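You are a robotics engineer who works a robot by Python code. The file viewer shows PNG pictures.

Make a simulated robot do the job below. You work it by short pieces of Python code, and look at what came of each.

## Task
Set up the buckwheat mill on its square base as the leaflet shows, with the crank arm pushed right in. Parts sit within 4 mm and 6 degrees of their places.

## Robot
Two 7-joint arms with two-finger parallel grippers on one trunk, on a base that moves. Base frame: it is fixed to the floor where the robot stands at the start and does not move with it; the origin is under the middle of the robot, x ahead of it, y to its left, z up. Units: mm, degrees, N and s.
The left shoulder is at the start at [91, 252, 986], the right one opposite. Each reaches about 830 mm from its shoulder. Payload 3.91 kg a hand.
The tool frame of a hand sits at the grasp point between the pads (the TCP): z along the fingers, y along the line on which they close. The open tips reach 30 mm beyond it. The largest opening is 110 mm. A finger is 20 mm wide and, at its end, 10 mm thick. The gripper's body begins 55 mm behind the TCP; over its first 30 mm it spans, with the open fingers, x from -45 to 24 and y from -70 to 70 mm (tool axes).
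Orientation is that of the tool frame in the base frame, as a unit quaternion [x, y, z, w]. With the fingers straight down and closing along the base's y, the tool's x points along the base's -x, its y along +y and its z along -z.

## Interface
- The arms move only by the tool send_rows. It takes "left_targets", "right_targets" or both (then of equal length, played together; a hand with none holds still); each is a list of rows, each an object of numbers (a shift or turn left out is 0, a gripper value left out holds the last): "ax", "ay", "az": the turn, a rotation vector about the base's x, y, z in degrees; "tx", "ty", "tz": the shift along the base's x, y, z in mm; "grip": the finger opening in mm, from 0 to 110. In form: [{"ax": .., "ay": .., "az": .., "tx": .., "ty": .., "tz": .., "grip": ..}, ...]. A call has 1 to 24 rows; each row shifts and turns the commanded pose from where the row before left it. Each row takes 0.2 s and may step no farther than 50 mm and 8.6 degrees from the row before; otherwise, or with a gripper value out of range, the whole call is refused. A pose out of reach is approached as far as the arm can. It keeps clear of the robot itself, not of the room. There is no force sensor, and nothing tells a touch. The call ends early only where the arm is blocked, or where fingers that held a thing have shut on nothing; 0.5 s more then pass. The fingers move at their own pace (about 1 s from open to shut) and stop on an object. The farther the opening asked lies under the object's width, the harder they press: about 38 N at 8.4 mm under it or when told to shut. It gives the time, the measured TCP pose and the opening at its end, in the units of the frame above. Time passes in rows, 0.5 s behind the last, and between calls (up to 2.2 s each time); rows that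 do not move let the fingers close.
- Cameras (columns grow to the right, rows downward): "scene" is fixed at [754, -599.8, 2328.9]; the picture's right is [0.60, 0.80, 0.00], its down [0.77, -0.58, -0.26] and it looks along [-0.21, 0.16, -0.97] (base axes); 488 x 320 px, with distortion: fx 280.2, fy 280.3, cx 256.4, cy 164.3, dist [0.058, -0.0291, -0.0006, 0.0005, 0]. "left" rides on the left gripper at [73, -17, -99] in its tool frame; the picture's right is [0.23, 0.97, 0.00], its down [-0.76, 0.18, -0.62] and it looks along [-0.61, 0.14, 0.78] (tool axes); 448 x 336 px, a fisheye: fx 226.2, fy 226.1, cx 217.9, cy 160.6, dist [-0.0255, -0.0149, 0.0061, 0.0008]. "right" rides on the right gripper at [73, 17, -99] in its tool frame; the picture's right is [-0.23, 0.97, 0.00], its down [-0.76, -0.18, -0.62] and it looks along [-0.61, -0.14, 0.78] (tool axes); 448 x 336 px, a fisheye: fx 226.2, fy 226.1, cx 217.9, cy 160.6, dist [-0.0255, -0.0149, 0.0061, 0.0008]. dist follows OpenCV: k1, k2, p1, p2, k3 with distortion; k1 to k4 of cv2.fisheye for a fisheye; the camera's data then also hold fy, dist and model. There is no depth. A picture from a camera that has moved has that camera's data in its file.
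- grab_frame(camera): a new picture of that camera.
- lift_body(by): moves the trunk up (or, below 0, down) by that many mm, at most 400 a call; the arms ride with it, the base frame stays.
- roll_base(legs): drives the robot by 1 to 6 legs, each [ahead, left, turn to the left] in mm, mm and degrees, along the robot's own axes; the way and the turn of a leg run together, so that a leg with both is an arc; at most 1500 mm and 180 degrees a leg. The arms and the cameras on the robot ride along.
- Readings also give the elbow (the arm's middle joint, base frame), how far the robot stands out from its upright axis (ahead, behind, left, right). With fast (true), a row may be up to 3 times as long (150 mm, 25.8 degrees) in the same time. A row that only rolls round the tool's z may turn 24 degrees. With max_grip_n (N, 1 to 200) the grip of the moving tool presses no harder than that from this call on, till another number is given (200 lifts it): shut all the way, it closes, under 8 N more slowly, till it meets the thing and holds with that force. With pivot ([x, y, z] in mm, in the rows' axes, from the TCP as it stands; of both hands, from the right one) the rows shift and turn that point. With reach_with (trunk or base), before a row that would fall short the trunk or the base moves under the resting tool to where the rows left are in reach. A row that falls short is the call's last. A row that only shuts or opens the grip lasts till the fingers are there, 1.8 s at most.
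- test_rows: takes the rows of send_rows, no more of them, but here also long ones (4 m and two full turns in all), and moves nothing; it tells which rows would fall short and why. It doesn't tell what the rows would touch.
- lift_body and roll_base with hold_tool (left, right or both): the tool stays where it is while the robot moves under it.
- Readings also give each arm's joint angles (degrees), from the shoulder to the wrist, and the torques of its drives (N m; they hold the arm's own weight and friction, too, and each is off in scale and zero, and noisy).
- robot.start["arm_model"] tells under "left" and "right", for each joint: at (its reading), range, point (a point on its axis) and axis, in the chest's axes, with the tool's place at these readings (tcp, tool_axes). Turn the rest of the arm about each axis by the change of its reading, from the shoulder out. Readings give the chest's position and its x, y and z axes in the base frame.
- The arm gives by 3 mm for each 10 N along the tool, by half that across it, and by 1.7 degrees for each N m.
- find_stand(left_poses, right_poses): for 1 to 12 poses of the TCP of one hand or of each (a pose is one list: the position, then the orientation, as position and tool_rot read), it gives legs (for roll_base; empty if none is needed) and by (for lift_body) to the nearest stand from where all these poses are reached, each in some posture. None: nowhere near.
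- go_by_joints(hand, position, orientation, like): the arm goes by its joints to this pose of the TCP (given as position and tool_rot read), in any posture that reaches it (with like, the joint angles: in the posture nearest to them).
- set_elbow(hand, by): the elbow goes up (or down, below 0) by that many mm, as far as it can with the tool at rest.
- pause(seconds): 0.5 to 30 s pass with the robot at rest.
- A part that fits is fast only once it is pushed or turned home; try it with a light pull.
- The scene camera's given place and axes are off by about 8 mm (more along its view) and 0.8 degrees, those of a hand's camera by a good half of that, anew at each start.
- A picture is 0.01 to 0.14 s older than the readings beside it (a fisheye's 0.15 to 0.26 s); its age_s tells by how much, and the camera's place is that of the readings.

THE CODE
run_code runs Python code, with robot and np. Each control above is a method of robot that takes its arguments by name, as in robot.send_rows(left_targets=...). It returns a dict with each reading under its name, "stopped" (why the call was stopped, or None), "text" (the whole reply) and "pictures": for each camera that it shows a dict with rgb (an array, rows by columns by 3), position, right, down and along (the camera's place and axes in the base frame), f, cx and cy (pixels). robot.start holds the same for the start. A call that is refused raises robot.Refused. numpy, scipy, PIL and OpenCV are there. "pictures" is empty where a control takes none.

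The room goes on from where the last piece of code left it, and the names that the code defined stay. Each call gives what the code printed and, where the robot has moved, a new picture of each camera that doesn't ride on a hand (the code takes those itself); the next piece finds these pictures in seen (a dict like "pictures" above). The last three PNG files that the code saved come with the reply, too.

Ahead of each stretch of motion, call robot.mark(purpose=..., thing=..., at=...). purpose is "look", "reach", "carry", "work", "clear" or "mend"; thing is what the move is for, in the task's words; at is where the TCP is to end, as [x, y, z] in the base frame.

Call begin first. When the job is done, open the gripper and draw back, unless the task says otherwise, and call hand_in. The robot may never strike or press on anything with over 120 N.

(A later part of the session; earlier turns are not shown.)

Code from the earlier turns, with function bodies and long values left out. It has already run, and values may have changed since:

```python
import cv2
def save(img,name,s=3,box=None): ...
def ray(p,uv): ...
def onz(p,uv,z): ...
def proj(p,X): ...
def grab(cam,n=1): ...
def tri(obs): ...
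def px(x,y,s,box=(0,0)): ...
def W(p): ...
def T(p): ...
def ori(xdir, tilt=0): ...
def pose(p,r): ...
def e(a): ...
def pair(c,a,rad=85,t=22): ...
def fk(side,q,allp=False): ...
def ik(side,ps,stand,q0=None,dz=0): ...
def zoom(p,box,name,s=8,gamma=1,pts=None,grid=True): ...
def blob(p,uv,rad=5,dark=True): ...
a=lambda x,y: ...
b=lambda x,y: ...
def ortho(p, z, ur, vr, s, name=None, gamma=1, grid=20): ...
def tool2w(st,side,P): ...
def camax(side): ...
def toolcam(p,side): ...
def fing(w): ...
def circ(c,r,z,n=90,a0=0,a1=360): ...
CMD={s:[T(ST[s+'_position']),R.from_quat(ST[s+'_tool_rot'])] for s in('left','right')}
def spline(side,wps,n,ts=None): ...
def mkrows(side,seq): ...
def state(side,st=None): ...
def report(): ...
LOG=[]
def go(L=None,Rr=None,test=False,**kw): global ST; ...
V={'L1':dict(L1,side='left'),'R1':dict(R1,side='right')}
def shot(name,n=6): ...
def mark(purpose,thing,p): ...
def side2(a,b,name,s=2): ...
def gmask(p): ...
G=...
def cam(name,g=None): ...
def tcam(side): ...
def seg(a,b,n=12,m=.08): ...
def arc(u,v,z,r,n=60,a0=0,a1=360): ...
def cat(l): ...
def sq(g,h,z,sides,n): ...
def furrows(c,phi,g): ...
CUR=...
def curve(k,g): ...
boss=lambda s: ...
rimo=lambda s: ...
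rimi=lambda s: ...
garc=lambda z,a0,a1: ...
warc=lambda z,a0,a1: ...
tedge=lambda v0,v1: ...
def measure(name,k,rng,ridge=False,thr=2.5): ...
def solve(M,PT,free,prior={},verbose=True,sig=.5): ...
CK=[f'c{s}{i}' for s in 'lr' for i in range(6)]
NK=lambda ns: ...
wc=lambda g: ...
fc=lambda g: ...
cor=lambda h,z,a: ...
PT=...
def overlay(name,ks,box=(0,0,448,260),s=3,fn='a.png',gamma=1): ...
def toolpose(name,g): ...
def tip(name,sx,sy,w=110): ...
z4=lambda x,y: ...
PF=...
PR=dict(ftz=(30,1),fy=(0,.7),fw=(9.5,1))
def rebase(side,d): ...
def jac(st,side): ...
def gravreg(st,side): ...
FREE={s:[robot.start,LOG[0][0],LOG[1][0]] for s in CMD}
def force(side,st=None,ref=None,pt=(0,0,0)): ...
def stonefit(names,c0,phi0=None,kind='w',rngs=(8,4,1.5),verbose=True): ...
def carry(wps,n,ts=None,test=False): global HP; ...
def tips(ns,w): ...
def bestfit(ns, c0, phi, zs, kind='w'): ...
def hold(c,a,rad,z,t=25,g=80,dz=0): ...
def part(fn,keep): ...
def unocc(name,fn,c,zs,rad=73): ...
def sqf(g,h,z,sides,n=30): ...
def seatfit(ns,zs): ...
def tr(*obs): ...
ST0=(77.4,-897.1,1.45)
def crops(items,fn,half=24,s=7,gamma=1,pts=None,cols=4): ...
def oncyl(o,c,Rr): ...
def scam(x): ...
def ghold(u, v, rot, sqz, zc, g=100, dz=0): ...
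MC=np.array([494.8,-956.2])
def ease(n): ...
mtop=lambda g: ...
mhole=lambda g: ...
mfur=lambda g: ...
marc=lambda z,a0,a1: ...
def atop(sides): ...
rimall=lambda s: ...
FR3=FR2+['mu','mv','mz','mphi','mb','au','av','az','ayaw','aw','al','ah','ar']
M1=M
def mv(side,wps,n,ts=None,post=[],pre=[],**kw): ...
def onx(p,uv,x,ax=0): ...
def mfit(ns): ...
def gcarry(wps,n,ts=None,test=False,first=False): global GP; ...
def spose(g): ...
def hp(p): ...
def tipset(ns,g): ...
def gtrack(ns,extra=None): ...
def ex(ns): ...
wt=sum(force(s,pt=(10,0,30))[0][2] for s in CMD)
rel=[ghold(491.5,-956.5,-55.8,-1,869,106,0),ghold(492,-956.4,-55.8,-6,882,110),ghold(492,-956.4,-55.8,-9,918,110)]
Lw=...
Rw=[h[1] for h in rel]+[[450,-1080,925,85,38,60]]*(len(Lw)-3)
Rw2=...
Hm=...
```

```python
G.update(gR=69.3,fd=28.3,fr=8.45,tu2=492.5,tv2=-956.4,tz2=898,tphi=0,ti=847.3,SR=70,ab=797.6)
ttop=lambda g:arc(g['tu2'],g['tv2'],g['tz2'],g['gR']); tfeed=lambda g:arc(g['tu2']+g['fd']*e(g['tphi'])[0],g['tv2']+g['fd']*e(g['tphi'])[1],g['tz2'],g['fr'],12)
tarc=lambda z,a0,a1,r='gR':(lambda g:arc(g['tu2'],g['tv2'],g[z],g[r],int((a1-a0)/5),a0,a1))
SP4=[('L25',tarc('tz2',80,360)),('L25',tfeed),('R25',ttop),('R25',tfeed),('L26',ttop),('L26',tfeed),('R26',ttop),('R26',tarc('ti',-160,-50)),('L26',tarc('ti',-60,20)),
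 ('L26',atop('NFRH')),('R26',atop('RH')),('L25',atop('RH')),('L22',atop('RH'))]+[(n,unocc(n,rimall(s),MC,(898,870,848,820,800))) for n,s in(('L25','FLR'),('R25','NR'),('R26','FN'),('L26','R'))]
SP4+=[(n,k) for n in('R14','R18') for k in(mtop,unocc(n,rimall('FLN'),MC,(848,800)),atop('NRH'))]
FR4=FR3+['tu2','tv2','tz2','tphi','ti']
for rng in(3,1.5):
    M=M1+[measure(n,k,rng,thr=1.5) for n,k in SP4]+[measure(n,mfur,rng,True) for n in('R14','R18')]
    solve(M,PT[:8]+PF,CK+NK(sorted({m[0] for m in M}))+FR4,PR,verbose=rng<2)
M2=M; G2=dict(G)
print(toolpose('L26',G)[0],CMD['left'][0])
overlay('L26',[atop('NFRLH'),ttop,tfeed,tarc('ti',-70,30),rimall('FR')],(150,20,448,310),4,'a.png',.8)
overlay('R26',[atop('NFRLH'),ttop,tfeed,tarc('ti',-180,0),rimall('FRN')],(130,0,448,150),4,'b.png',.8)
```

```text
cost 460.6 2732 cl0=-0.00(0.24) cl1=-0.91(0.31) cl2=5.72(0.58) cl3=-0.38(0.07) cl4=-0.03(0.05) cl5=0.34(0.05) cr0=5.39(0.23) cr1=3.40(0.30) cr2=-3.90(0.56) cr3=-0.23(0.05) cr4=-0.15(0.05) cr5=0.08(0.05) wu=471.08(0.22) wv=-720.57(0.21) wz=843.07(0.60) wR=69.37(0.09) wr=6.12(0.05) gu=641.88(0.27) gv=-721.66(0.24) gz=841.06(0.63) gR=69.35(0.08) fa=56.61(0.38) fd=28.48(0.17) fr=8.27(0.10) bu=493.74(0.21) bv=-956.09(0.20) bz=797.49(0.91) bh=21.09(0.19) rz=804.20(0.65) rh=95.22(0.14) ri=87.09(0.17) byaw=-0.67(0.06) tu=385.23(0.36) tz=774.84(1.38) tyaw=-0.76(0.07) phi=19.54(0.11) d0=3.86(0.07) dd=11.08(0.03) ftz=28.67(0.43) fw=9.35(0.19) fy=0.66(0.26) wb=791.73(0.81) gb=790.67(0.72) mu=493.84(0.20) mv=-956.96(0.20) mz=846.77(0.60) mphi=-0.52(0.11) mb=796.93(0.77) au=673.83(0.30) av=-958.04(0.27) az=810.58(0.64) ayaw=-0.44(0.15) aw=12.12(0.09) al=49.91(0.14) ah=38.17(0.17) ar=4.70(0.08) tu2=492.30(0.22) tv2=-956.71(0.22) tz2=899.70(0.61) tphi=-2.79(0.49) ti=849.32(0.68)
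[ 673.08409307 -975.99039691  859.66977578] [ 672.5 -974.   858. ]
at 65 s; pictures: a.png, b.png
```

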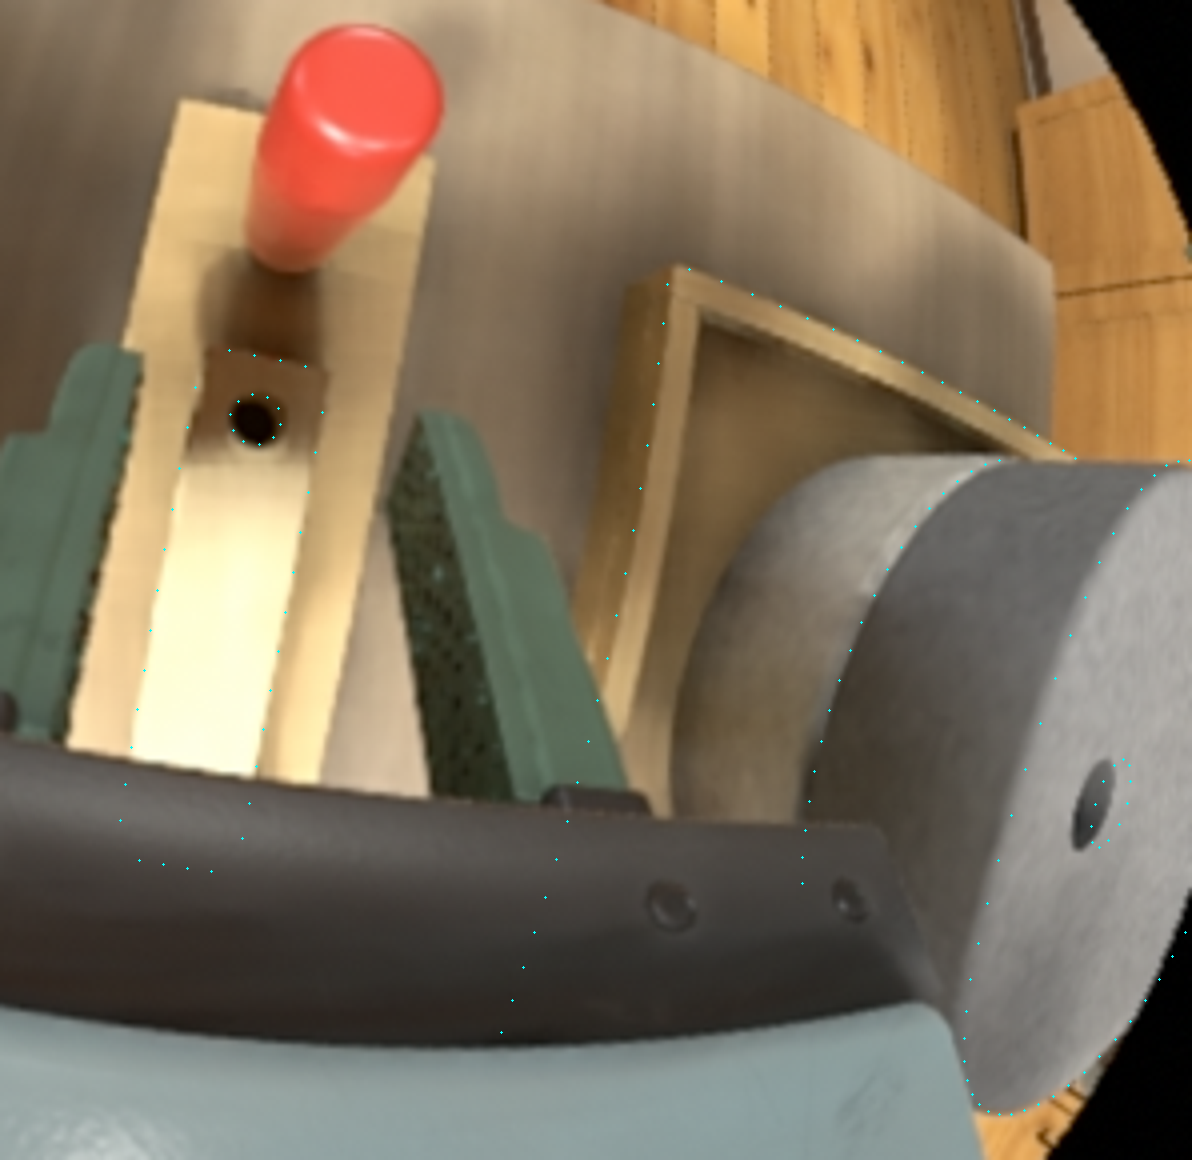

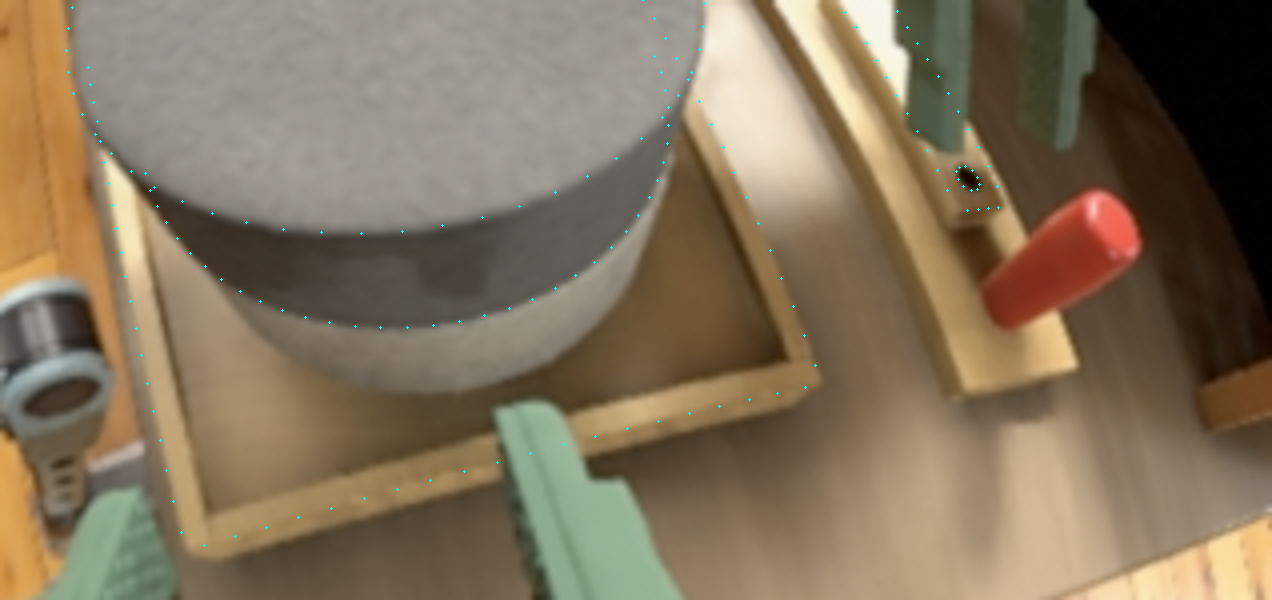

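```python
G.update(fz=2.,fd=30.)
CUR['feed']=lambda g:arc(g['gu']+g['fd']*e(g['fa'])[0],g['gv']+g['fd']*e(g['fa'])[1],g['gz']-g['fz'],g['fr'],12)
tfeed_old=tfeed
tfeed=lambda g:arc(g['tu2']+g['fd']*e(g['tphi'])[0],g['tv2']+g['fd']*e(g['tphi'])[1],g['tz2']-g['fz'],g['fr'],12)
SP4=[(n,tfeed if k is tfeed_old else k) for n,k in SP4]; FR4=FR4+['fz']
for rng in(3,1.5):
    M=M1+[measure(n,k,rng,thr=1.5) for n,k in SP4]+[measure(n,mfur,rng,True) for n in('R14','R18')]
    solve(M,PT[:5]+PF,CK+NK(sorted({m[0] for m in M}))+FR4,PR,verbose=rng<2)
M2=M; G2=dict(G); print(toolpose('L26',G)[0],CMD['left'][0])
mv('left',[[673.3,-973.5,828.8,269.6,35,38]],5,post=[0])
shot('L27'); shot('R27'); print(force('left',pt=(0,0,25)))
save(V['L27']['rgb'],'a.png',3)
```

```text
cost 448.5 2748 cl0=-0.05(0.24) cl1=-1.17(0.30) cl2=5.45(0.58) cl3=-0.49(0.07) cl4=-0.01(0.05) cl5=0.32(0.05) cr0=5.45(0.23) cr1=3.40(0.30) cr2=-4.02(0.56) cr3=-0.24(0.05) cr4=-0.17(0.05) cr5=0.08(0.05) wu=471.09(0.22) wv=-720.61(0.21) wz=843.18(0.60) wR=69.40(0.08) wr=6.12(0.05) gu=641.50(0.27) gv=-721.74(0.24) gz=841.89(0.62) gR=69.43(0.08) fa=54.31(0.35) fd=29.79(0.13) fr=8.49(0.07) bu=493.79(0.21) bv=-956.02(0.20) bz=797.66(0.90) bh=21.09(0.18) rz=804.36(0.65) rh=95.23(0.14) ri=87.08(0.18) byaw=-0.67(0.06) tu=385.35(0.36) tz=775.68(1.38) tyaw=-0.76(0.07) phi=19.54(0.11) d0=3.86(0.07) dd=11.08(0.03) ftz=28.66(0.43) fw=9.36(0.19) fy=0.72(0.26) wb=792.08(0.81) gb=791.28(0.72) mu=493.91(0.20) mv=-956.92(0.20) mz=846.84(0.60) mphi=-0.51(0.11) mb=797.28(0.75) au=673.81(0.30) av=-957.94(0.27) az=810.73(0.64) ayaw=-0.43(0.15) aw=12.11(0.08) al=49.89(0.14) ah=38.16(0.17) ar=4.67(0.07) tu2=492.47(0.22) tv2=-956.52(0.22) tz2=899.47(0.61) tphi=-1.92(0.32) ti=849.87(0.67) fz=2.86(0.17)
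[ 672.98683855 -976.05948764  859.77477457] [ 672.5 -974.   858. ]
left [ 672.5 -972.6  829.6] err [-0.8  0.9  0.8] rot [-0.01 -0.13 -0.1 ] open 23.4 q [125.7, 8.5, -88.8, 69.8, -71.7, 61.2, -35.6] tq [21.09, -0.58, 7.93, 1.03, 0.15, -0.31, 0.04] el [ 495. -613.  983.]
right [  450.5 -1085.1   920.7] err [ 0.5 -0.1  0.7] rot [-0.17 -0.19 -0.3 ] open 59.2 q [128.6, 77.6, -73.9, 138.6, -61.4, 64.2, -22.8] tq [8.32, -0.33, 6.23, -1.82, 0.2, -0.55, -0.02] el [  282. -1465.  1000.]
t 67.1 stopped None chest [ 151.  -895.1  997.2] {"left joints allow a turn about the tool's z of": [130.0, -250.0]}
(array([0.2, 0.2, 0.1]), array([ 0.66, -0.22, -0.35,  0.03, -0.  , -0.  ,  0.04]))
at 67 s; pictures: scene, a.png
```

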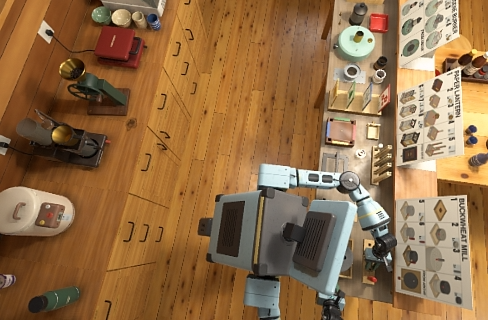

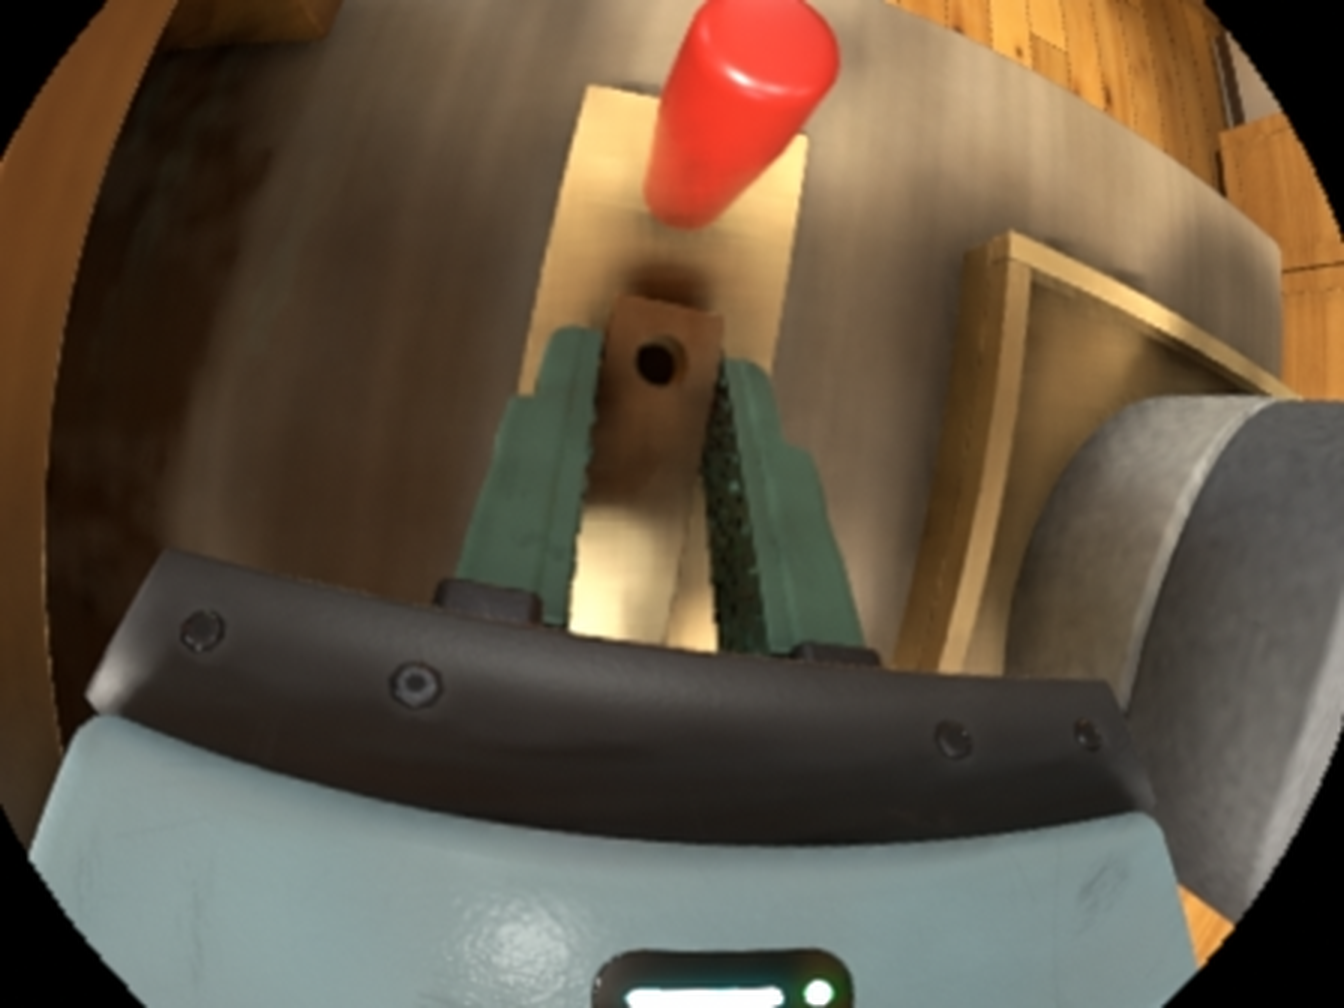

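```python
for rng in(3,1.5):
    M=[measure('L27',k,rng,thr=1.2) for k in(atop('RH'),unocc('L27',rimall('R'),MC,(898,870,848,820,800)),unocc('L27',lambda g:sqf(g,'ri','rz','FR',20),MC,(898,870,848,820,800)),tarc('ti',-60,10),ttop)]
    solve(M,[],NK(['L27'])+['au','av'],verbose=rng<2)
o,Rt=toolpose('L27',G); print(o,np.round([G[k] for k in NK(['L27'])],2))
ARM_c=Rt.T@(np.array([G['au'],G['av'],G['az']])-o); ARM_R=Rt.T@np.stack([e(G['ayaw']+90),e(G['ayaw']+180),[0,0,1]],1); print(ARM_c,ARM_R.round(3))
mark('carry','crank arm',[397,-954,901])
wp=[[668,-970,868,269,35,0],[595,-935,945,260,35,0],[455,-888,948,240,35,0],[352,-885,918,218,35,0]]; ts=[.15,.42,.72,1]
t=go(spline('left',wp,18,ts),test=True);print(t)
if 'every row' in t:
    mv('left',wp,18,ts); FREE['left'].append(LOG[-1][0])
    shot('L28');shot('R28');side2('L28','R28','a.png')
```

```text
cost 19.1 77 au=674.36(0.35) av=-957.64(0.24)
[ 673.79750608 -974.46842283  830.50090232] [-0.68  0.92  0.19 -0.06 -0.06  0.03]
[-25.12201872  -0.38842534   6.57129498] [[-0.82   0.002  0.572]
 [ 0.     1.    -0.002]
 [-0.572 -0.001 -0.82 ]]
every row is in reach
left [ 351.7 -884.6  917.9] err [-0.3  0.4 -0.1] rot [-0.15  0.14  0.06] open 23.4 q [130.5, 26.1, -76.6, 127.3, -54.6, 72.9, -42.2] tq [13.78, 0.39, 7.4, -0.75, 0.34, -0.33, -0.01] el [ 472. -517. 1015.]
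right [  450.5 -1085.1   920.7] err [ 0.5 -0.1  0.7] rot [-0.17 -0.19 -0.3 ] open 59.2 q [128.5, 77.6, -74.0, 138.6, -61.5, 64.1, -22.8] tq [8.32, -0.24, 6.29, -1.93, 0.19, -0.55, -0.05] el [  282. -1464.   999.]
t 71.1 stopped None chest [ 150.8 -895.7  998.2] {"left joints allow a turn about the tool's z of": [150.0, -240.0]}
at 71 s; pictures: scene, a.png
```

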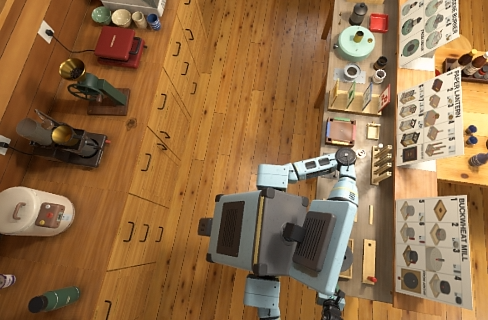

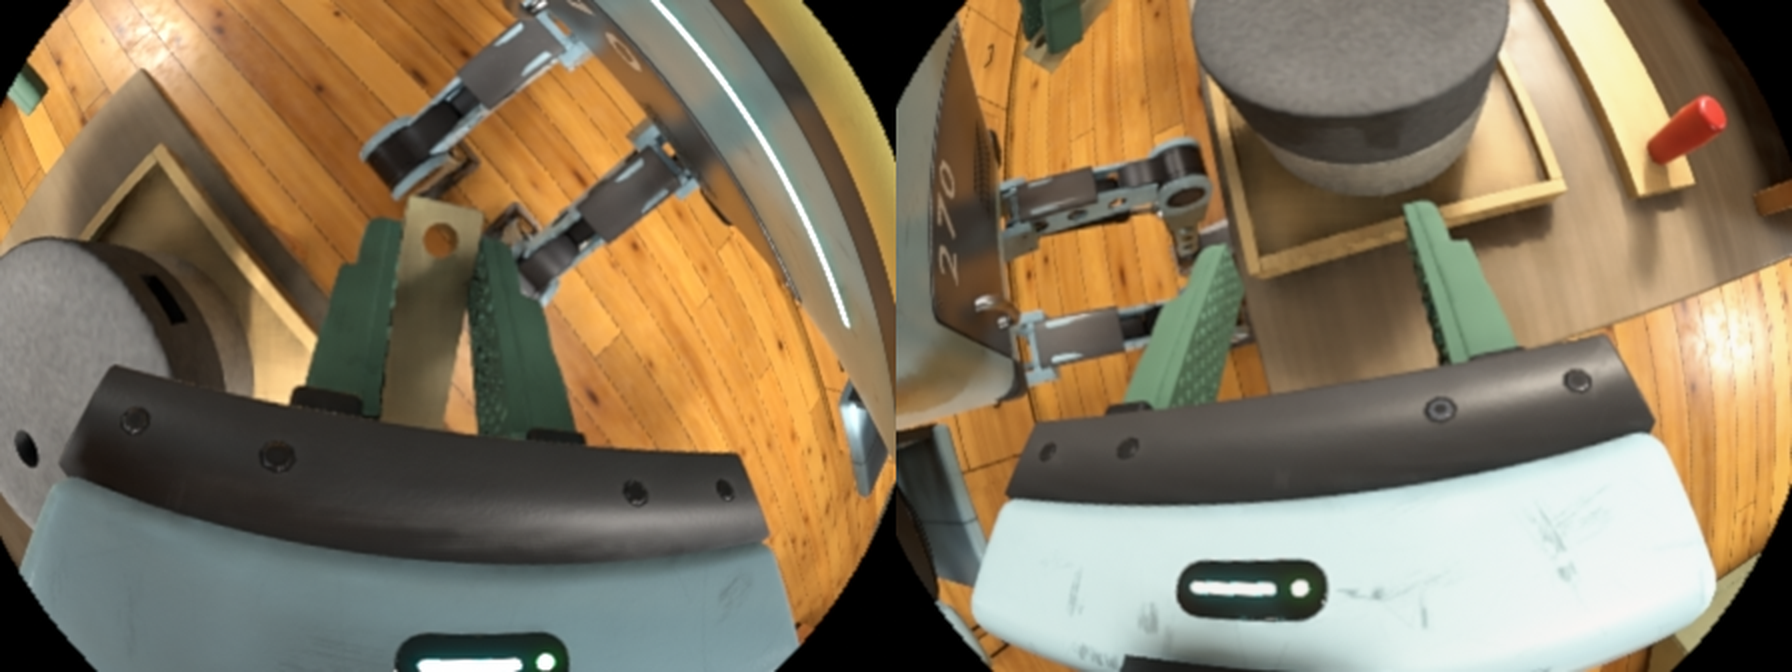

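```python
G.update(sw=12.5,st=16,sh=14.5,sk0=-125.2,sk=178.1,SR=70.)
def sock(cu,cv,cz,az):
    def f(g):
        c=np.array([g[cu],g[cv],0]); h=np.degrees(np.arcsin(g['sw']/g['SR'])); z1=g[cz]-g['st']; z0=z1-g['sh']; a=g[az]
        l=[arc(c[0],c[1],z,g['SR'],6,a-h*.7,a+h*.98) for z in(z0,z1)]+[seg(c+g['SR']*e(a+s*h)+[0,0,z0],c+g['SR']*e(a+s*h)+[0,0,z1],3,.35) for s in(-1,1)]
        return cat(l)
    return f
sock0=sock('gu','gv','gz','sk0'); sock1=sock('tu2','tv2','tz2','sk')
SP5=[(n,sock0) for n in('R1','R2','R3','R4','R5')]+[('L28',sock1),('L28',ttop),('L28',tfeed),('L28',tarc('ti',130,215)),('L28',unocc('L28',lambda g:sqf(g,'ri','rz','NR',20),MC,(898,870,848,820,800))),('L28',unocc('L28',rimall('R'),MC,(898,870,848,820,800)))]
for rng in(2.5,1.5):
    M=M2+[measure(n,k,rng,thr=1.) for n,k in SP5]
    solve(M,PT[:5]+PF,CK+NK(sorted({m[0] for m in M}))+FR4+['sw','st','sh','sk0','sk','SR'],dict(PR,SR=(70,.3)),verbose=rng<2)
M3=M; G3=dict(G); print(toolpose('L28',G)[0],CMD['left'][0])
zoom(V['L28'],(40,110,130,200),'a.png',10,.5,proj(cam('L28'),W(np.vstack([sock1(G)[0],ttop(G)[0],tarc('ti',130,215)(G)[0]]))))
save(np.hstack([V[n]['rgb'][85:225,170:270] for n in('L27','L28')]),'b.png',6)
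```

```text
cost 468.5 2937 cl0=0.16(0.23) cl1=-1.35(0.29) cl2=5.19(0.56) cl3=-0.57(0.06) cl4=-0.05(0.05) cl5=0.29(0.05) cr0=5.37(0.23) cr1=3.49(0.29) cr2=-4.11(0.54) cr3=-0.24(0.05) cr4=-0.14(0.05) cr5=0.07(0.05) wu=471.07(0.21) wv=-720.65(0.21) wz=843.37(0.59) wR=69.38(0.08) wr=6.12(0.05) gu=641.41(0.27) gv=-721.75(0.23) gz=842.19(0.61) gR=69.41(0.07) fa=54.23(0.35) fd=29.73(0.12) fr=8.47(0.07) bu=493.80(0.20) bv=-956.05(0.20) bz=798.02(0.89) bh=21.06(0.19) rz=804.63(0.62) rh=95.21(0.12) ri=87.10(0.14) byaw=-0.63(0.06) tu=385.49(0.36) tz=776.35(1.37) tyaw=-0.76(0.07) phi=19.56(0.11) d0=3.86(0.07) dd=11.08(0.03) ftz=28.61(0.42) fw=9.37(0.19) fy=0.76(0.26) wb=792.33(0.80) gb=791.58(0.71) mu=493.89(0.20) mv=-956.97(0.20) mz=847.09(0.59) mphi=-0.48(0.11) mb=797.12(0.76) au=673.97(0.29) av=-957.91(0.27) az=810.78(0.63) ayaw=-0.43(0.15) aw=12.10(0.08) al=49.94(0.14) ah=38.22(0.17) ar=4.67(0.07) tu2=492.34(0.21) tv2=-956.57(0.21) tz2=899.29(0.59) tphi=-2.06(0.29) ti=849.33(0.63) fz=2.97(0.16) sw=12.27(0.15) st=15.60(0.41) sh=15.58(0.34) sk0=-125.14(0.20) sk=177.38(0.26) SR=70.12(0.17)
[ 350.81862218 -884.45434476  920.15055989] [ 352. -885.  918.]
at 71 s; pictures: a.png, b.png
```

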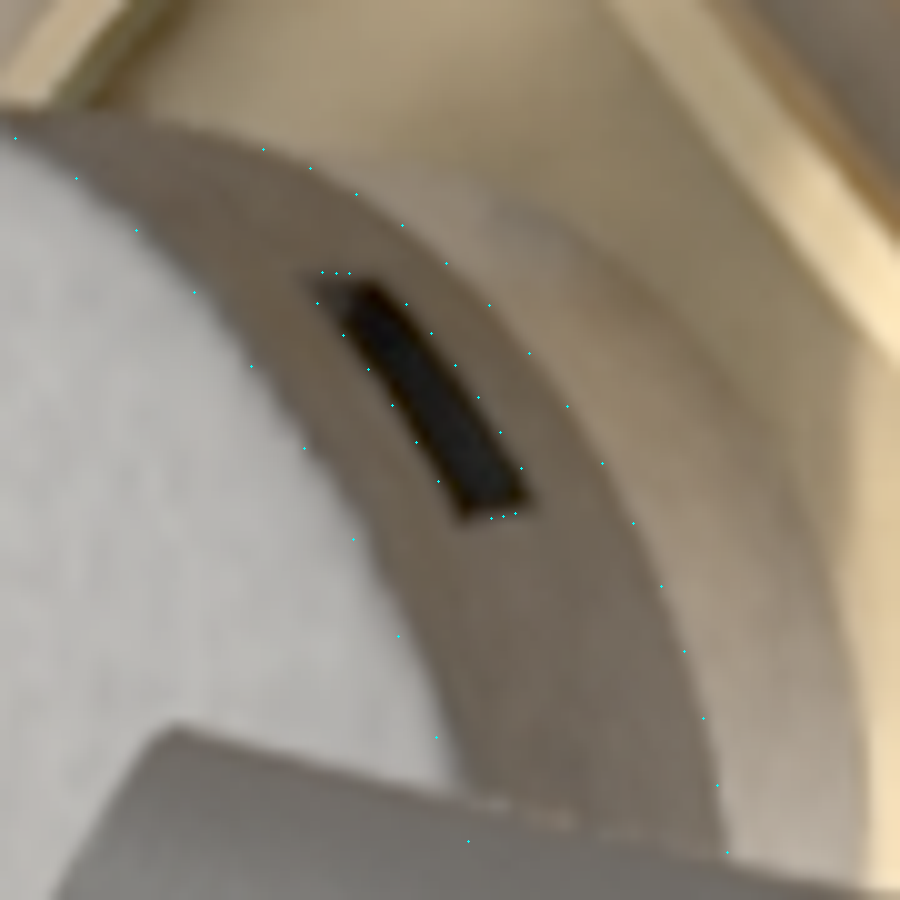

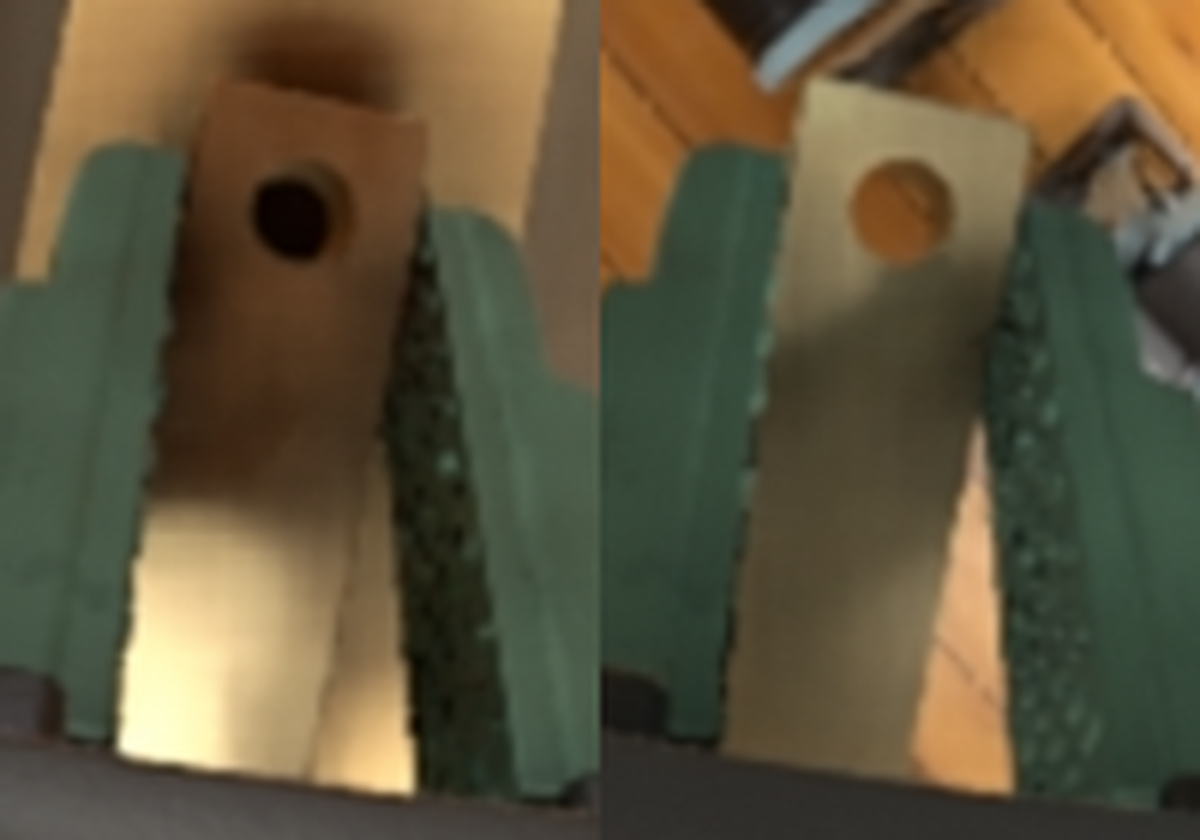

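```python
SK=177.6; TC=np.array([492.35,-956.6,0])
def ins(depth,lat=0,z=900.9,yaw=SK,tilt=35,g=0):
    p=TC+(69+66.8-depth)*e(SK)+lat*e(SK-90)+[.7,0,z]; return np.r_[p,yaw,tilt,g]
mv('left',[[342,-925,906,195,35,0],ins(-10),ins(-3.5)],10,[.5,.83,1]); FREE['left'].append(LOG[-1][0]); ref=LOG[-1][0]
shot('L29');shot('R29');side2('L29','R29','a.png')
def armpts(name,g,P):
    o,Rt=toolpose(name,g); return o+(Rt@(ARM_c[:,None]+ARM_R@np.array(P,float).reshape(-1,3).T)).T
def armwire(name):
    P=[]
    for z in(0,-14):
        for y in(-12,12): P+=[(x,y,z) for x in np.arange(-50,51,10)]
        for x in(-50,50): P+=[(x,y,z) for y in np.arange(-12,13,4)]
    return armpts(name,G,P)
print(armpts('L29',G,[(50,0,-7)]),toolpose('L29',G)[0])
def rfit(n):
    for rng in(2.5,1.5):
        solve([measure(n,k,rng,thr=1.5) for k in(ttop,tarc('ti',-160,-50),unocc(n,rimall('FN'),MC,(898,870,848,820,800)))],[],NK([n]),verbose=False)
    print(n,toolpose(n,G)[0].round(2))
rfit('R29'); print(toolpose('R26',G)[0])
zoom(V['R29'],(50,0,180,90),'b.png',10,.7,proj(cam('R29'),W(np.vstack([sock1(G)[0],armwire('L29')]))))
```

```text
left [ 354.  -950.4  900.2] err [ 0.1  0.4 -0.7] rot [-0.01  0.16  0.32] open 23.4 q [127.1, 1.6, -78.3, 104.1, -51.8, 93.8, -76.0] tq [14.84, 0.01, 8.13, 0.4, 0.48, 0.03, -0.02] el [ 492. -658.  998.]
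right [  450.5 -1084.8   920.8] err [0.5 0.2 0.8] rot [-0.17 -0.19 -0.3 ] open 59.2 q [128.7, 77.6, -73.9, 138.6, -61.4, 64.2, -22.7] tq [8.03, -0.44, 6.47, -1.74, 0.16, -0.55, -0.03] el [  281. -1463.   996.]
t 73.6 stopped None chest [ 150.7 -895.4  997.8] {"left joints allow a turn about the tool's z of": [110.0, -280.0]}
[[ 420.22497524 -952.94970362  874.10255544]] [ 353.51608048 -949.99272102  901.03445066]
R29 [  449.75 -1085.32   920.65]
[  449.88341409 -1085.6310978    920.71908326]
at 74 s; pictures: scene, a.png, b.png
```

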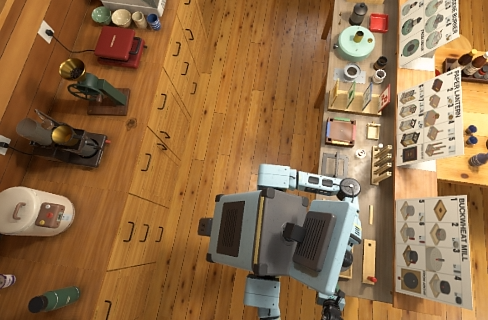

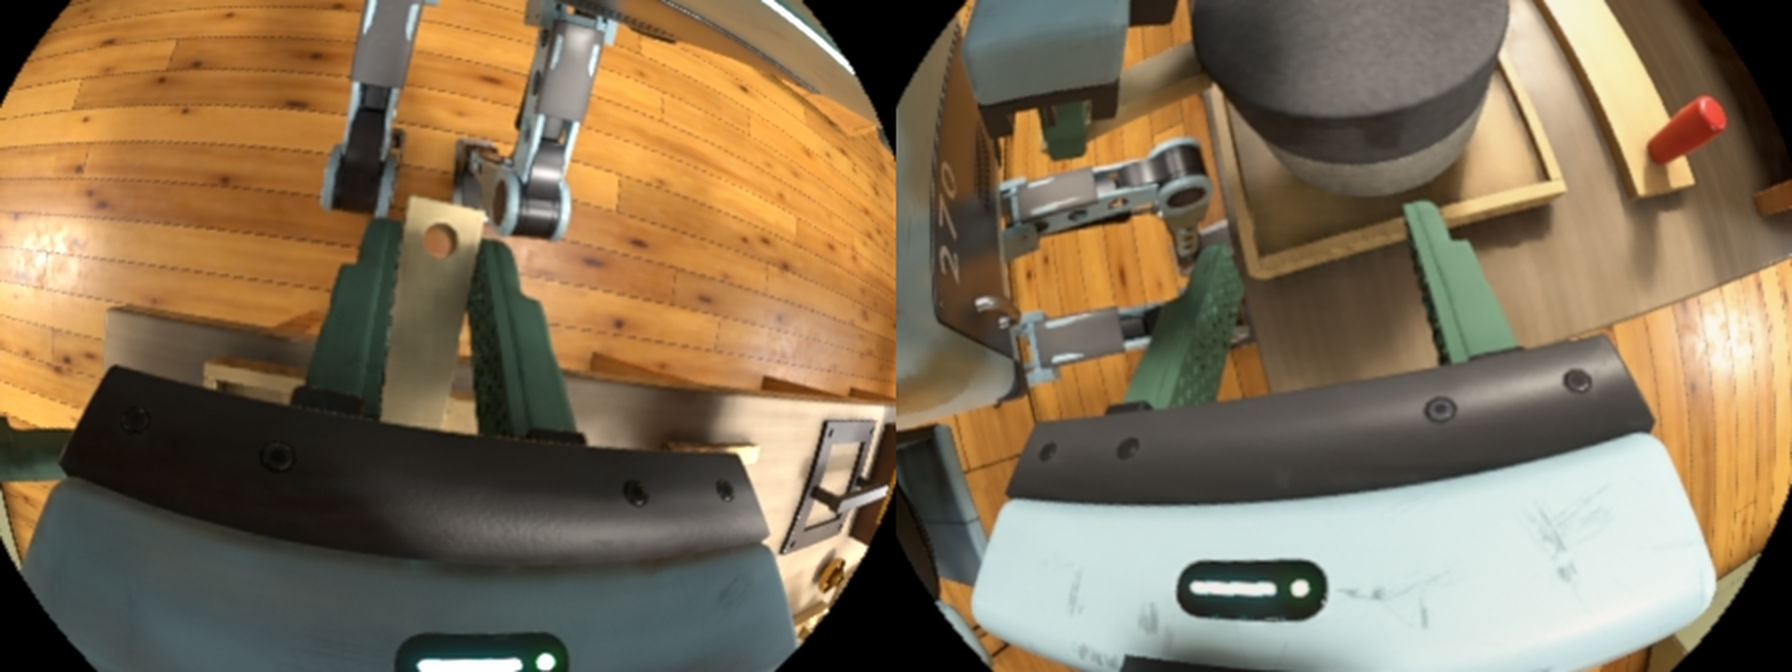

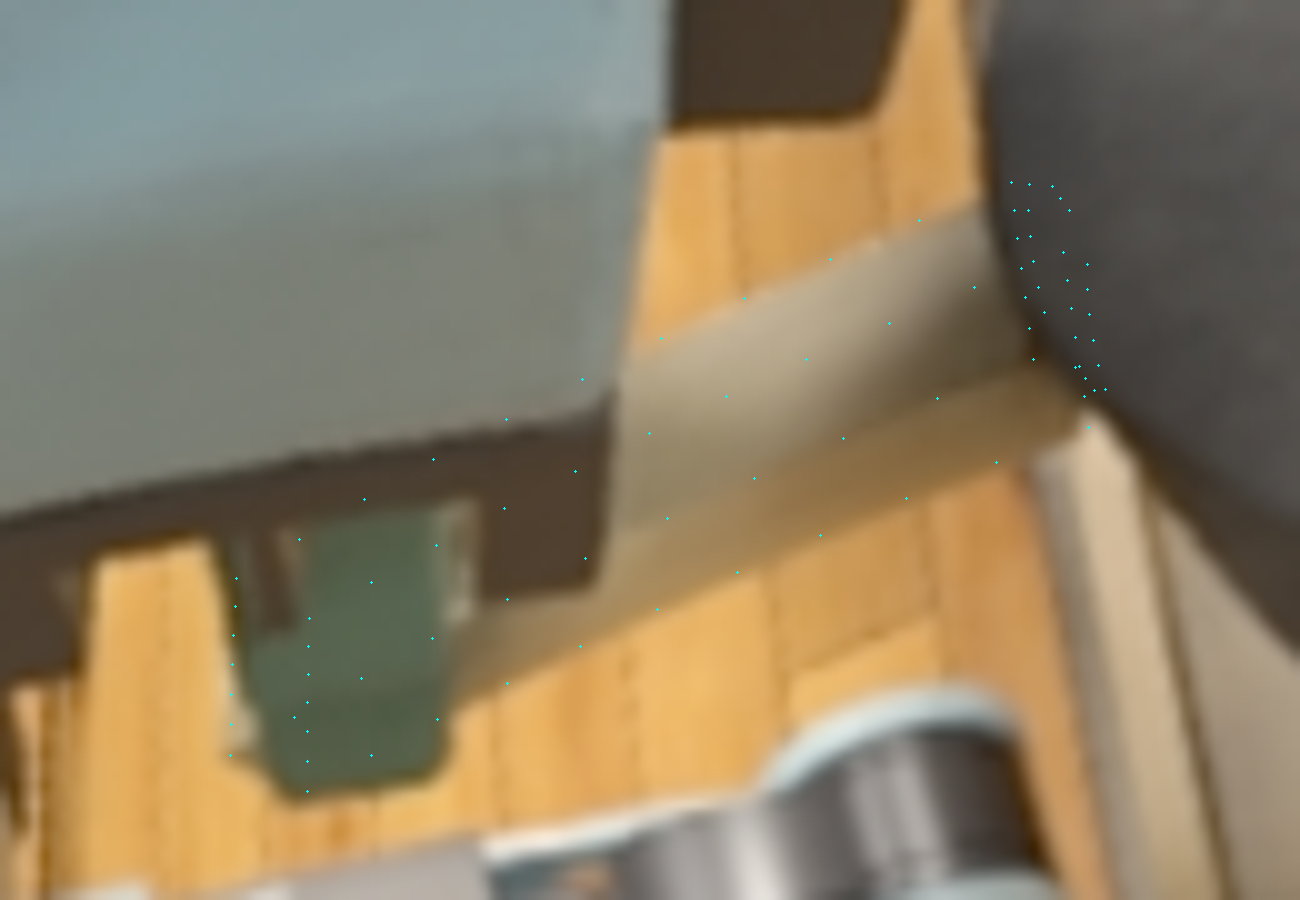

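```python
mark('work','crank arm',ins(40))
LAT,ZI=-.3,902.1
go([ins(-2.5,LAT,ZI),ins(-.5,LAT,ZI),ins(2,LAT,ZI),ins(4,LAT,ZI)])
print(force('left',ref=ref,pt=(-62,0,-16)))
def look(i):
    shot(f'L{i}');shot(f'R{i}'); rfit(f'R{i}'); print('tip',armpts(f'L{i}',G,[(50,0,-7)]).round(1),toolpose(f'L{i}',G)[0].round(1))
    zoom(V[f'R{i}'],(50,0,180,90),'b.png',8,.7,proj(cam(f'R{i}'),W(np.vstack([sock1(G)[0],armwire(f'L{i}')])))); side2(f'L{i}',f'R{i}','a.png')
look(30)
```

```text
left [ 362.4 -951.3  903. ] err [1.  0.1 0.9] rot [-0.01  0.16  0.32] open 23.4 q [127.9, 1.8, -78.9, 102.7, -51.2, 94.1, -77.5] tq [14.94, 0.32, 8.48, 0.37, 0.57, 0.01, -0.01] el [ 495. -654.  999.]
right [  450.5 -1084.8   920.8] err [0.5 0.2 0.8] rot [-0.17 -0.19 -0.3 ] open 59.2 q [128.6, 77.6, -73.9, 138.6, -61.4, 64.2, -22.7] tq [8.04, -0.57, 6.43, -1.98, 0.18, -0.57, -0.02] el [  281. -1466.   997.]
t 74.8 stopped None chest [ 150.7 -895.4  997.9] {"left joints allow a turn about the tool's z of": [100.0, -280.0]}
(array([-0.2,  0. ,  0.8]), array([-0.25,  0.25,  0.06, -0.02,  0.01, -0.02,  0.01]))
R30 [  449.8  -1085.29   920.7 ]
tip [[ 428.8 -954.9  874.7]] [ 362.1 -952.1  901.6]
at 75 s; pictures: scene, b.png, a.png
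```

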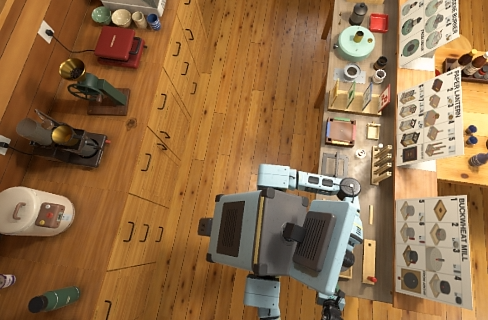

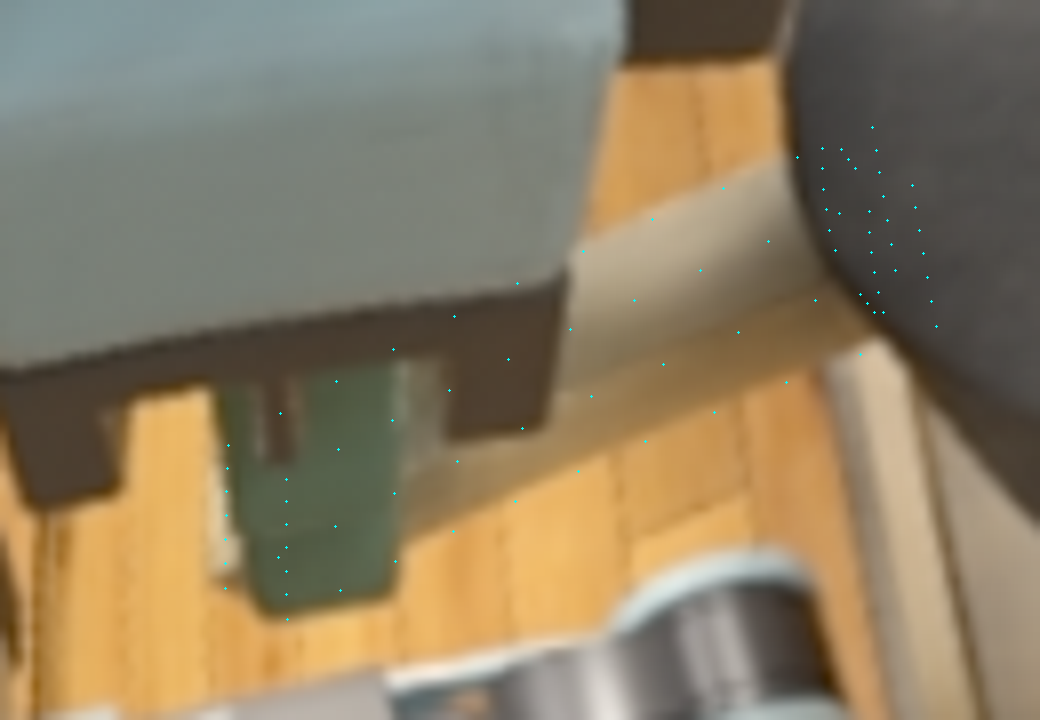

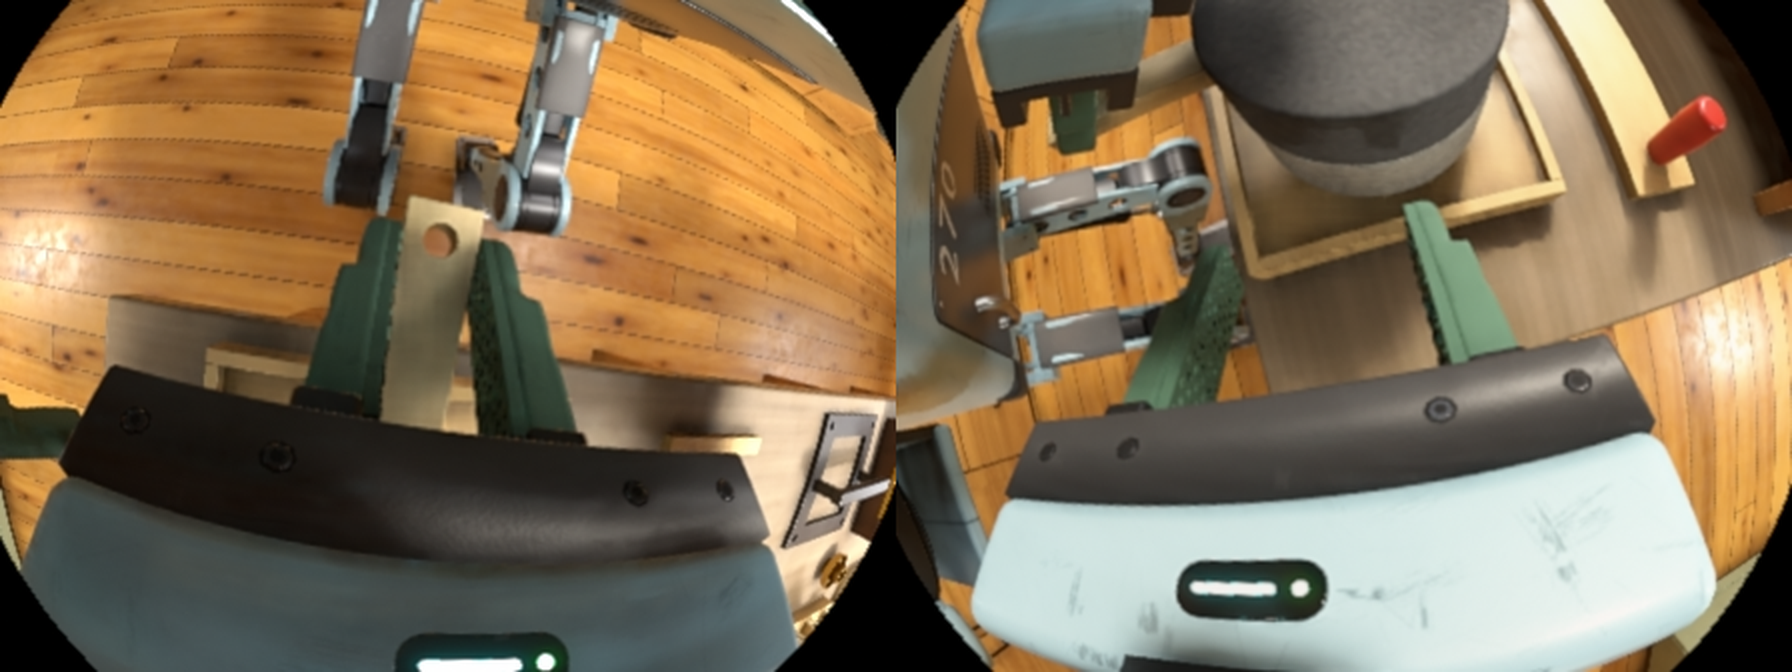

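```python
mv('left',[ins(28,LAT,ZI)],6)
f=force('left',ref=ref,pt=(-30,0,12)); print(f)
if f[0][0]<15:
    mv('left',[ins(42,LAT,ZI)],4); print(force('left',ref=ref,pt=(-30,0,12)))
look(31)
```

```text
left [ 385.1 -951.2  902. ] err [-0.2  1.2 -0.1] rot [ 0.07 -0.03  0.03] open 23.4 q [127.7, 1.7, -78.9, 98.7, -51.9, 96.9, -80.8] tq [16.5, -0.31, 8.5, 0.36, 0.43, 0.07, 0.0] el [ 494. -655.  998.]
right [  450.4 -1084.9   920.8] err [0.4 0.1 0.8] rot [-0.17 -0.19 -0.3 ] open 59.2 q [128.6, 77.6, -73.9, 138.6, -61.4, 64.2, -22.7] tq [8.21, -0.66, 6.47, -1.94, 0.17, -0.59, -0.03] el [  281. -1466.   997.]
t 76.4 stopped None chest [ 150.7 -895.4  997.9] {"left joints allow a turn about the tool's z of": [100.0, -290.0]}
(array([ 0.7, -0.1,  1.1]), array([ 0.67, -0.59, -0.08,  0.11, -0.03,  0.02,  0.02]))
left [ 397.7 -952.   901.9] err [-1.6  1.  -0.2] rot [0.19 0.07 0.26] open 23.4 q [127.6, 1.5, -78.8, 95.9, -52.1, 98.6, -82.7] tq [16.91, -0.39, 9.37, -0.45, 0.16, -0.23, -0.14] el [ 496. -657.  997.]
right [  450.3 -1084.7   920.9] err [0.3 0.3 0.9] rot [-0.17 -0.19 -0.3 ] open 59.2 q [128.6, 77.6, -73.9, 138.6, -61.4, 64.2, -22.7] tq [8.17, -0.71, 6.62, -1.78, 0.2, -0.56, -0.06] el [  281. -1463.   994.]
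t 77.4 stopped None chest [ 150.7 -895.2  997.9] {"left joints allow a turn about the tool's z of": [100.0, -290.0]}
(array([ 2.6, -2.1,  2.6]), array([ 0.17, -0.78,  0.07, -0.05, -0.03,  0.06, -0.06]))
R31 [  449.91 -1085.09   920.17]
tip [[ 464.1 -956.1  875.7]] [ 397.4 -953.2  902.7]
at 77 s; pictures: scene, b.png, a.png
```

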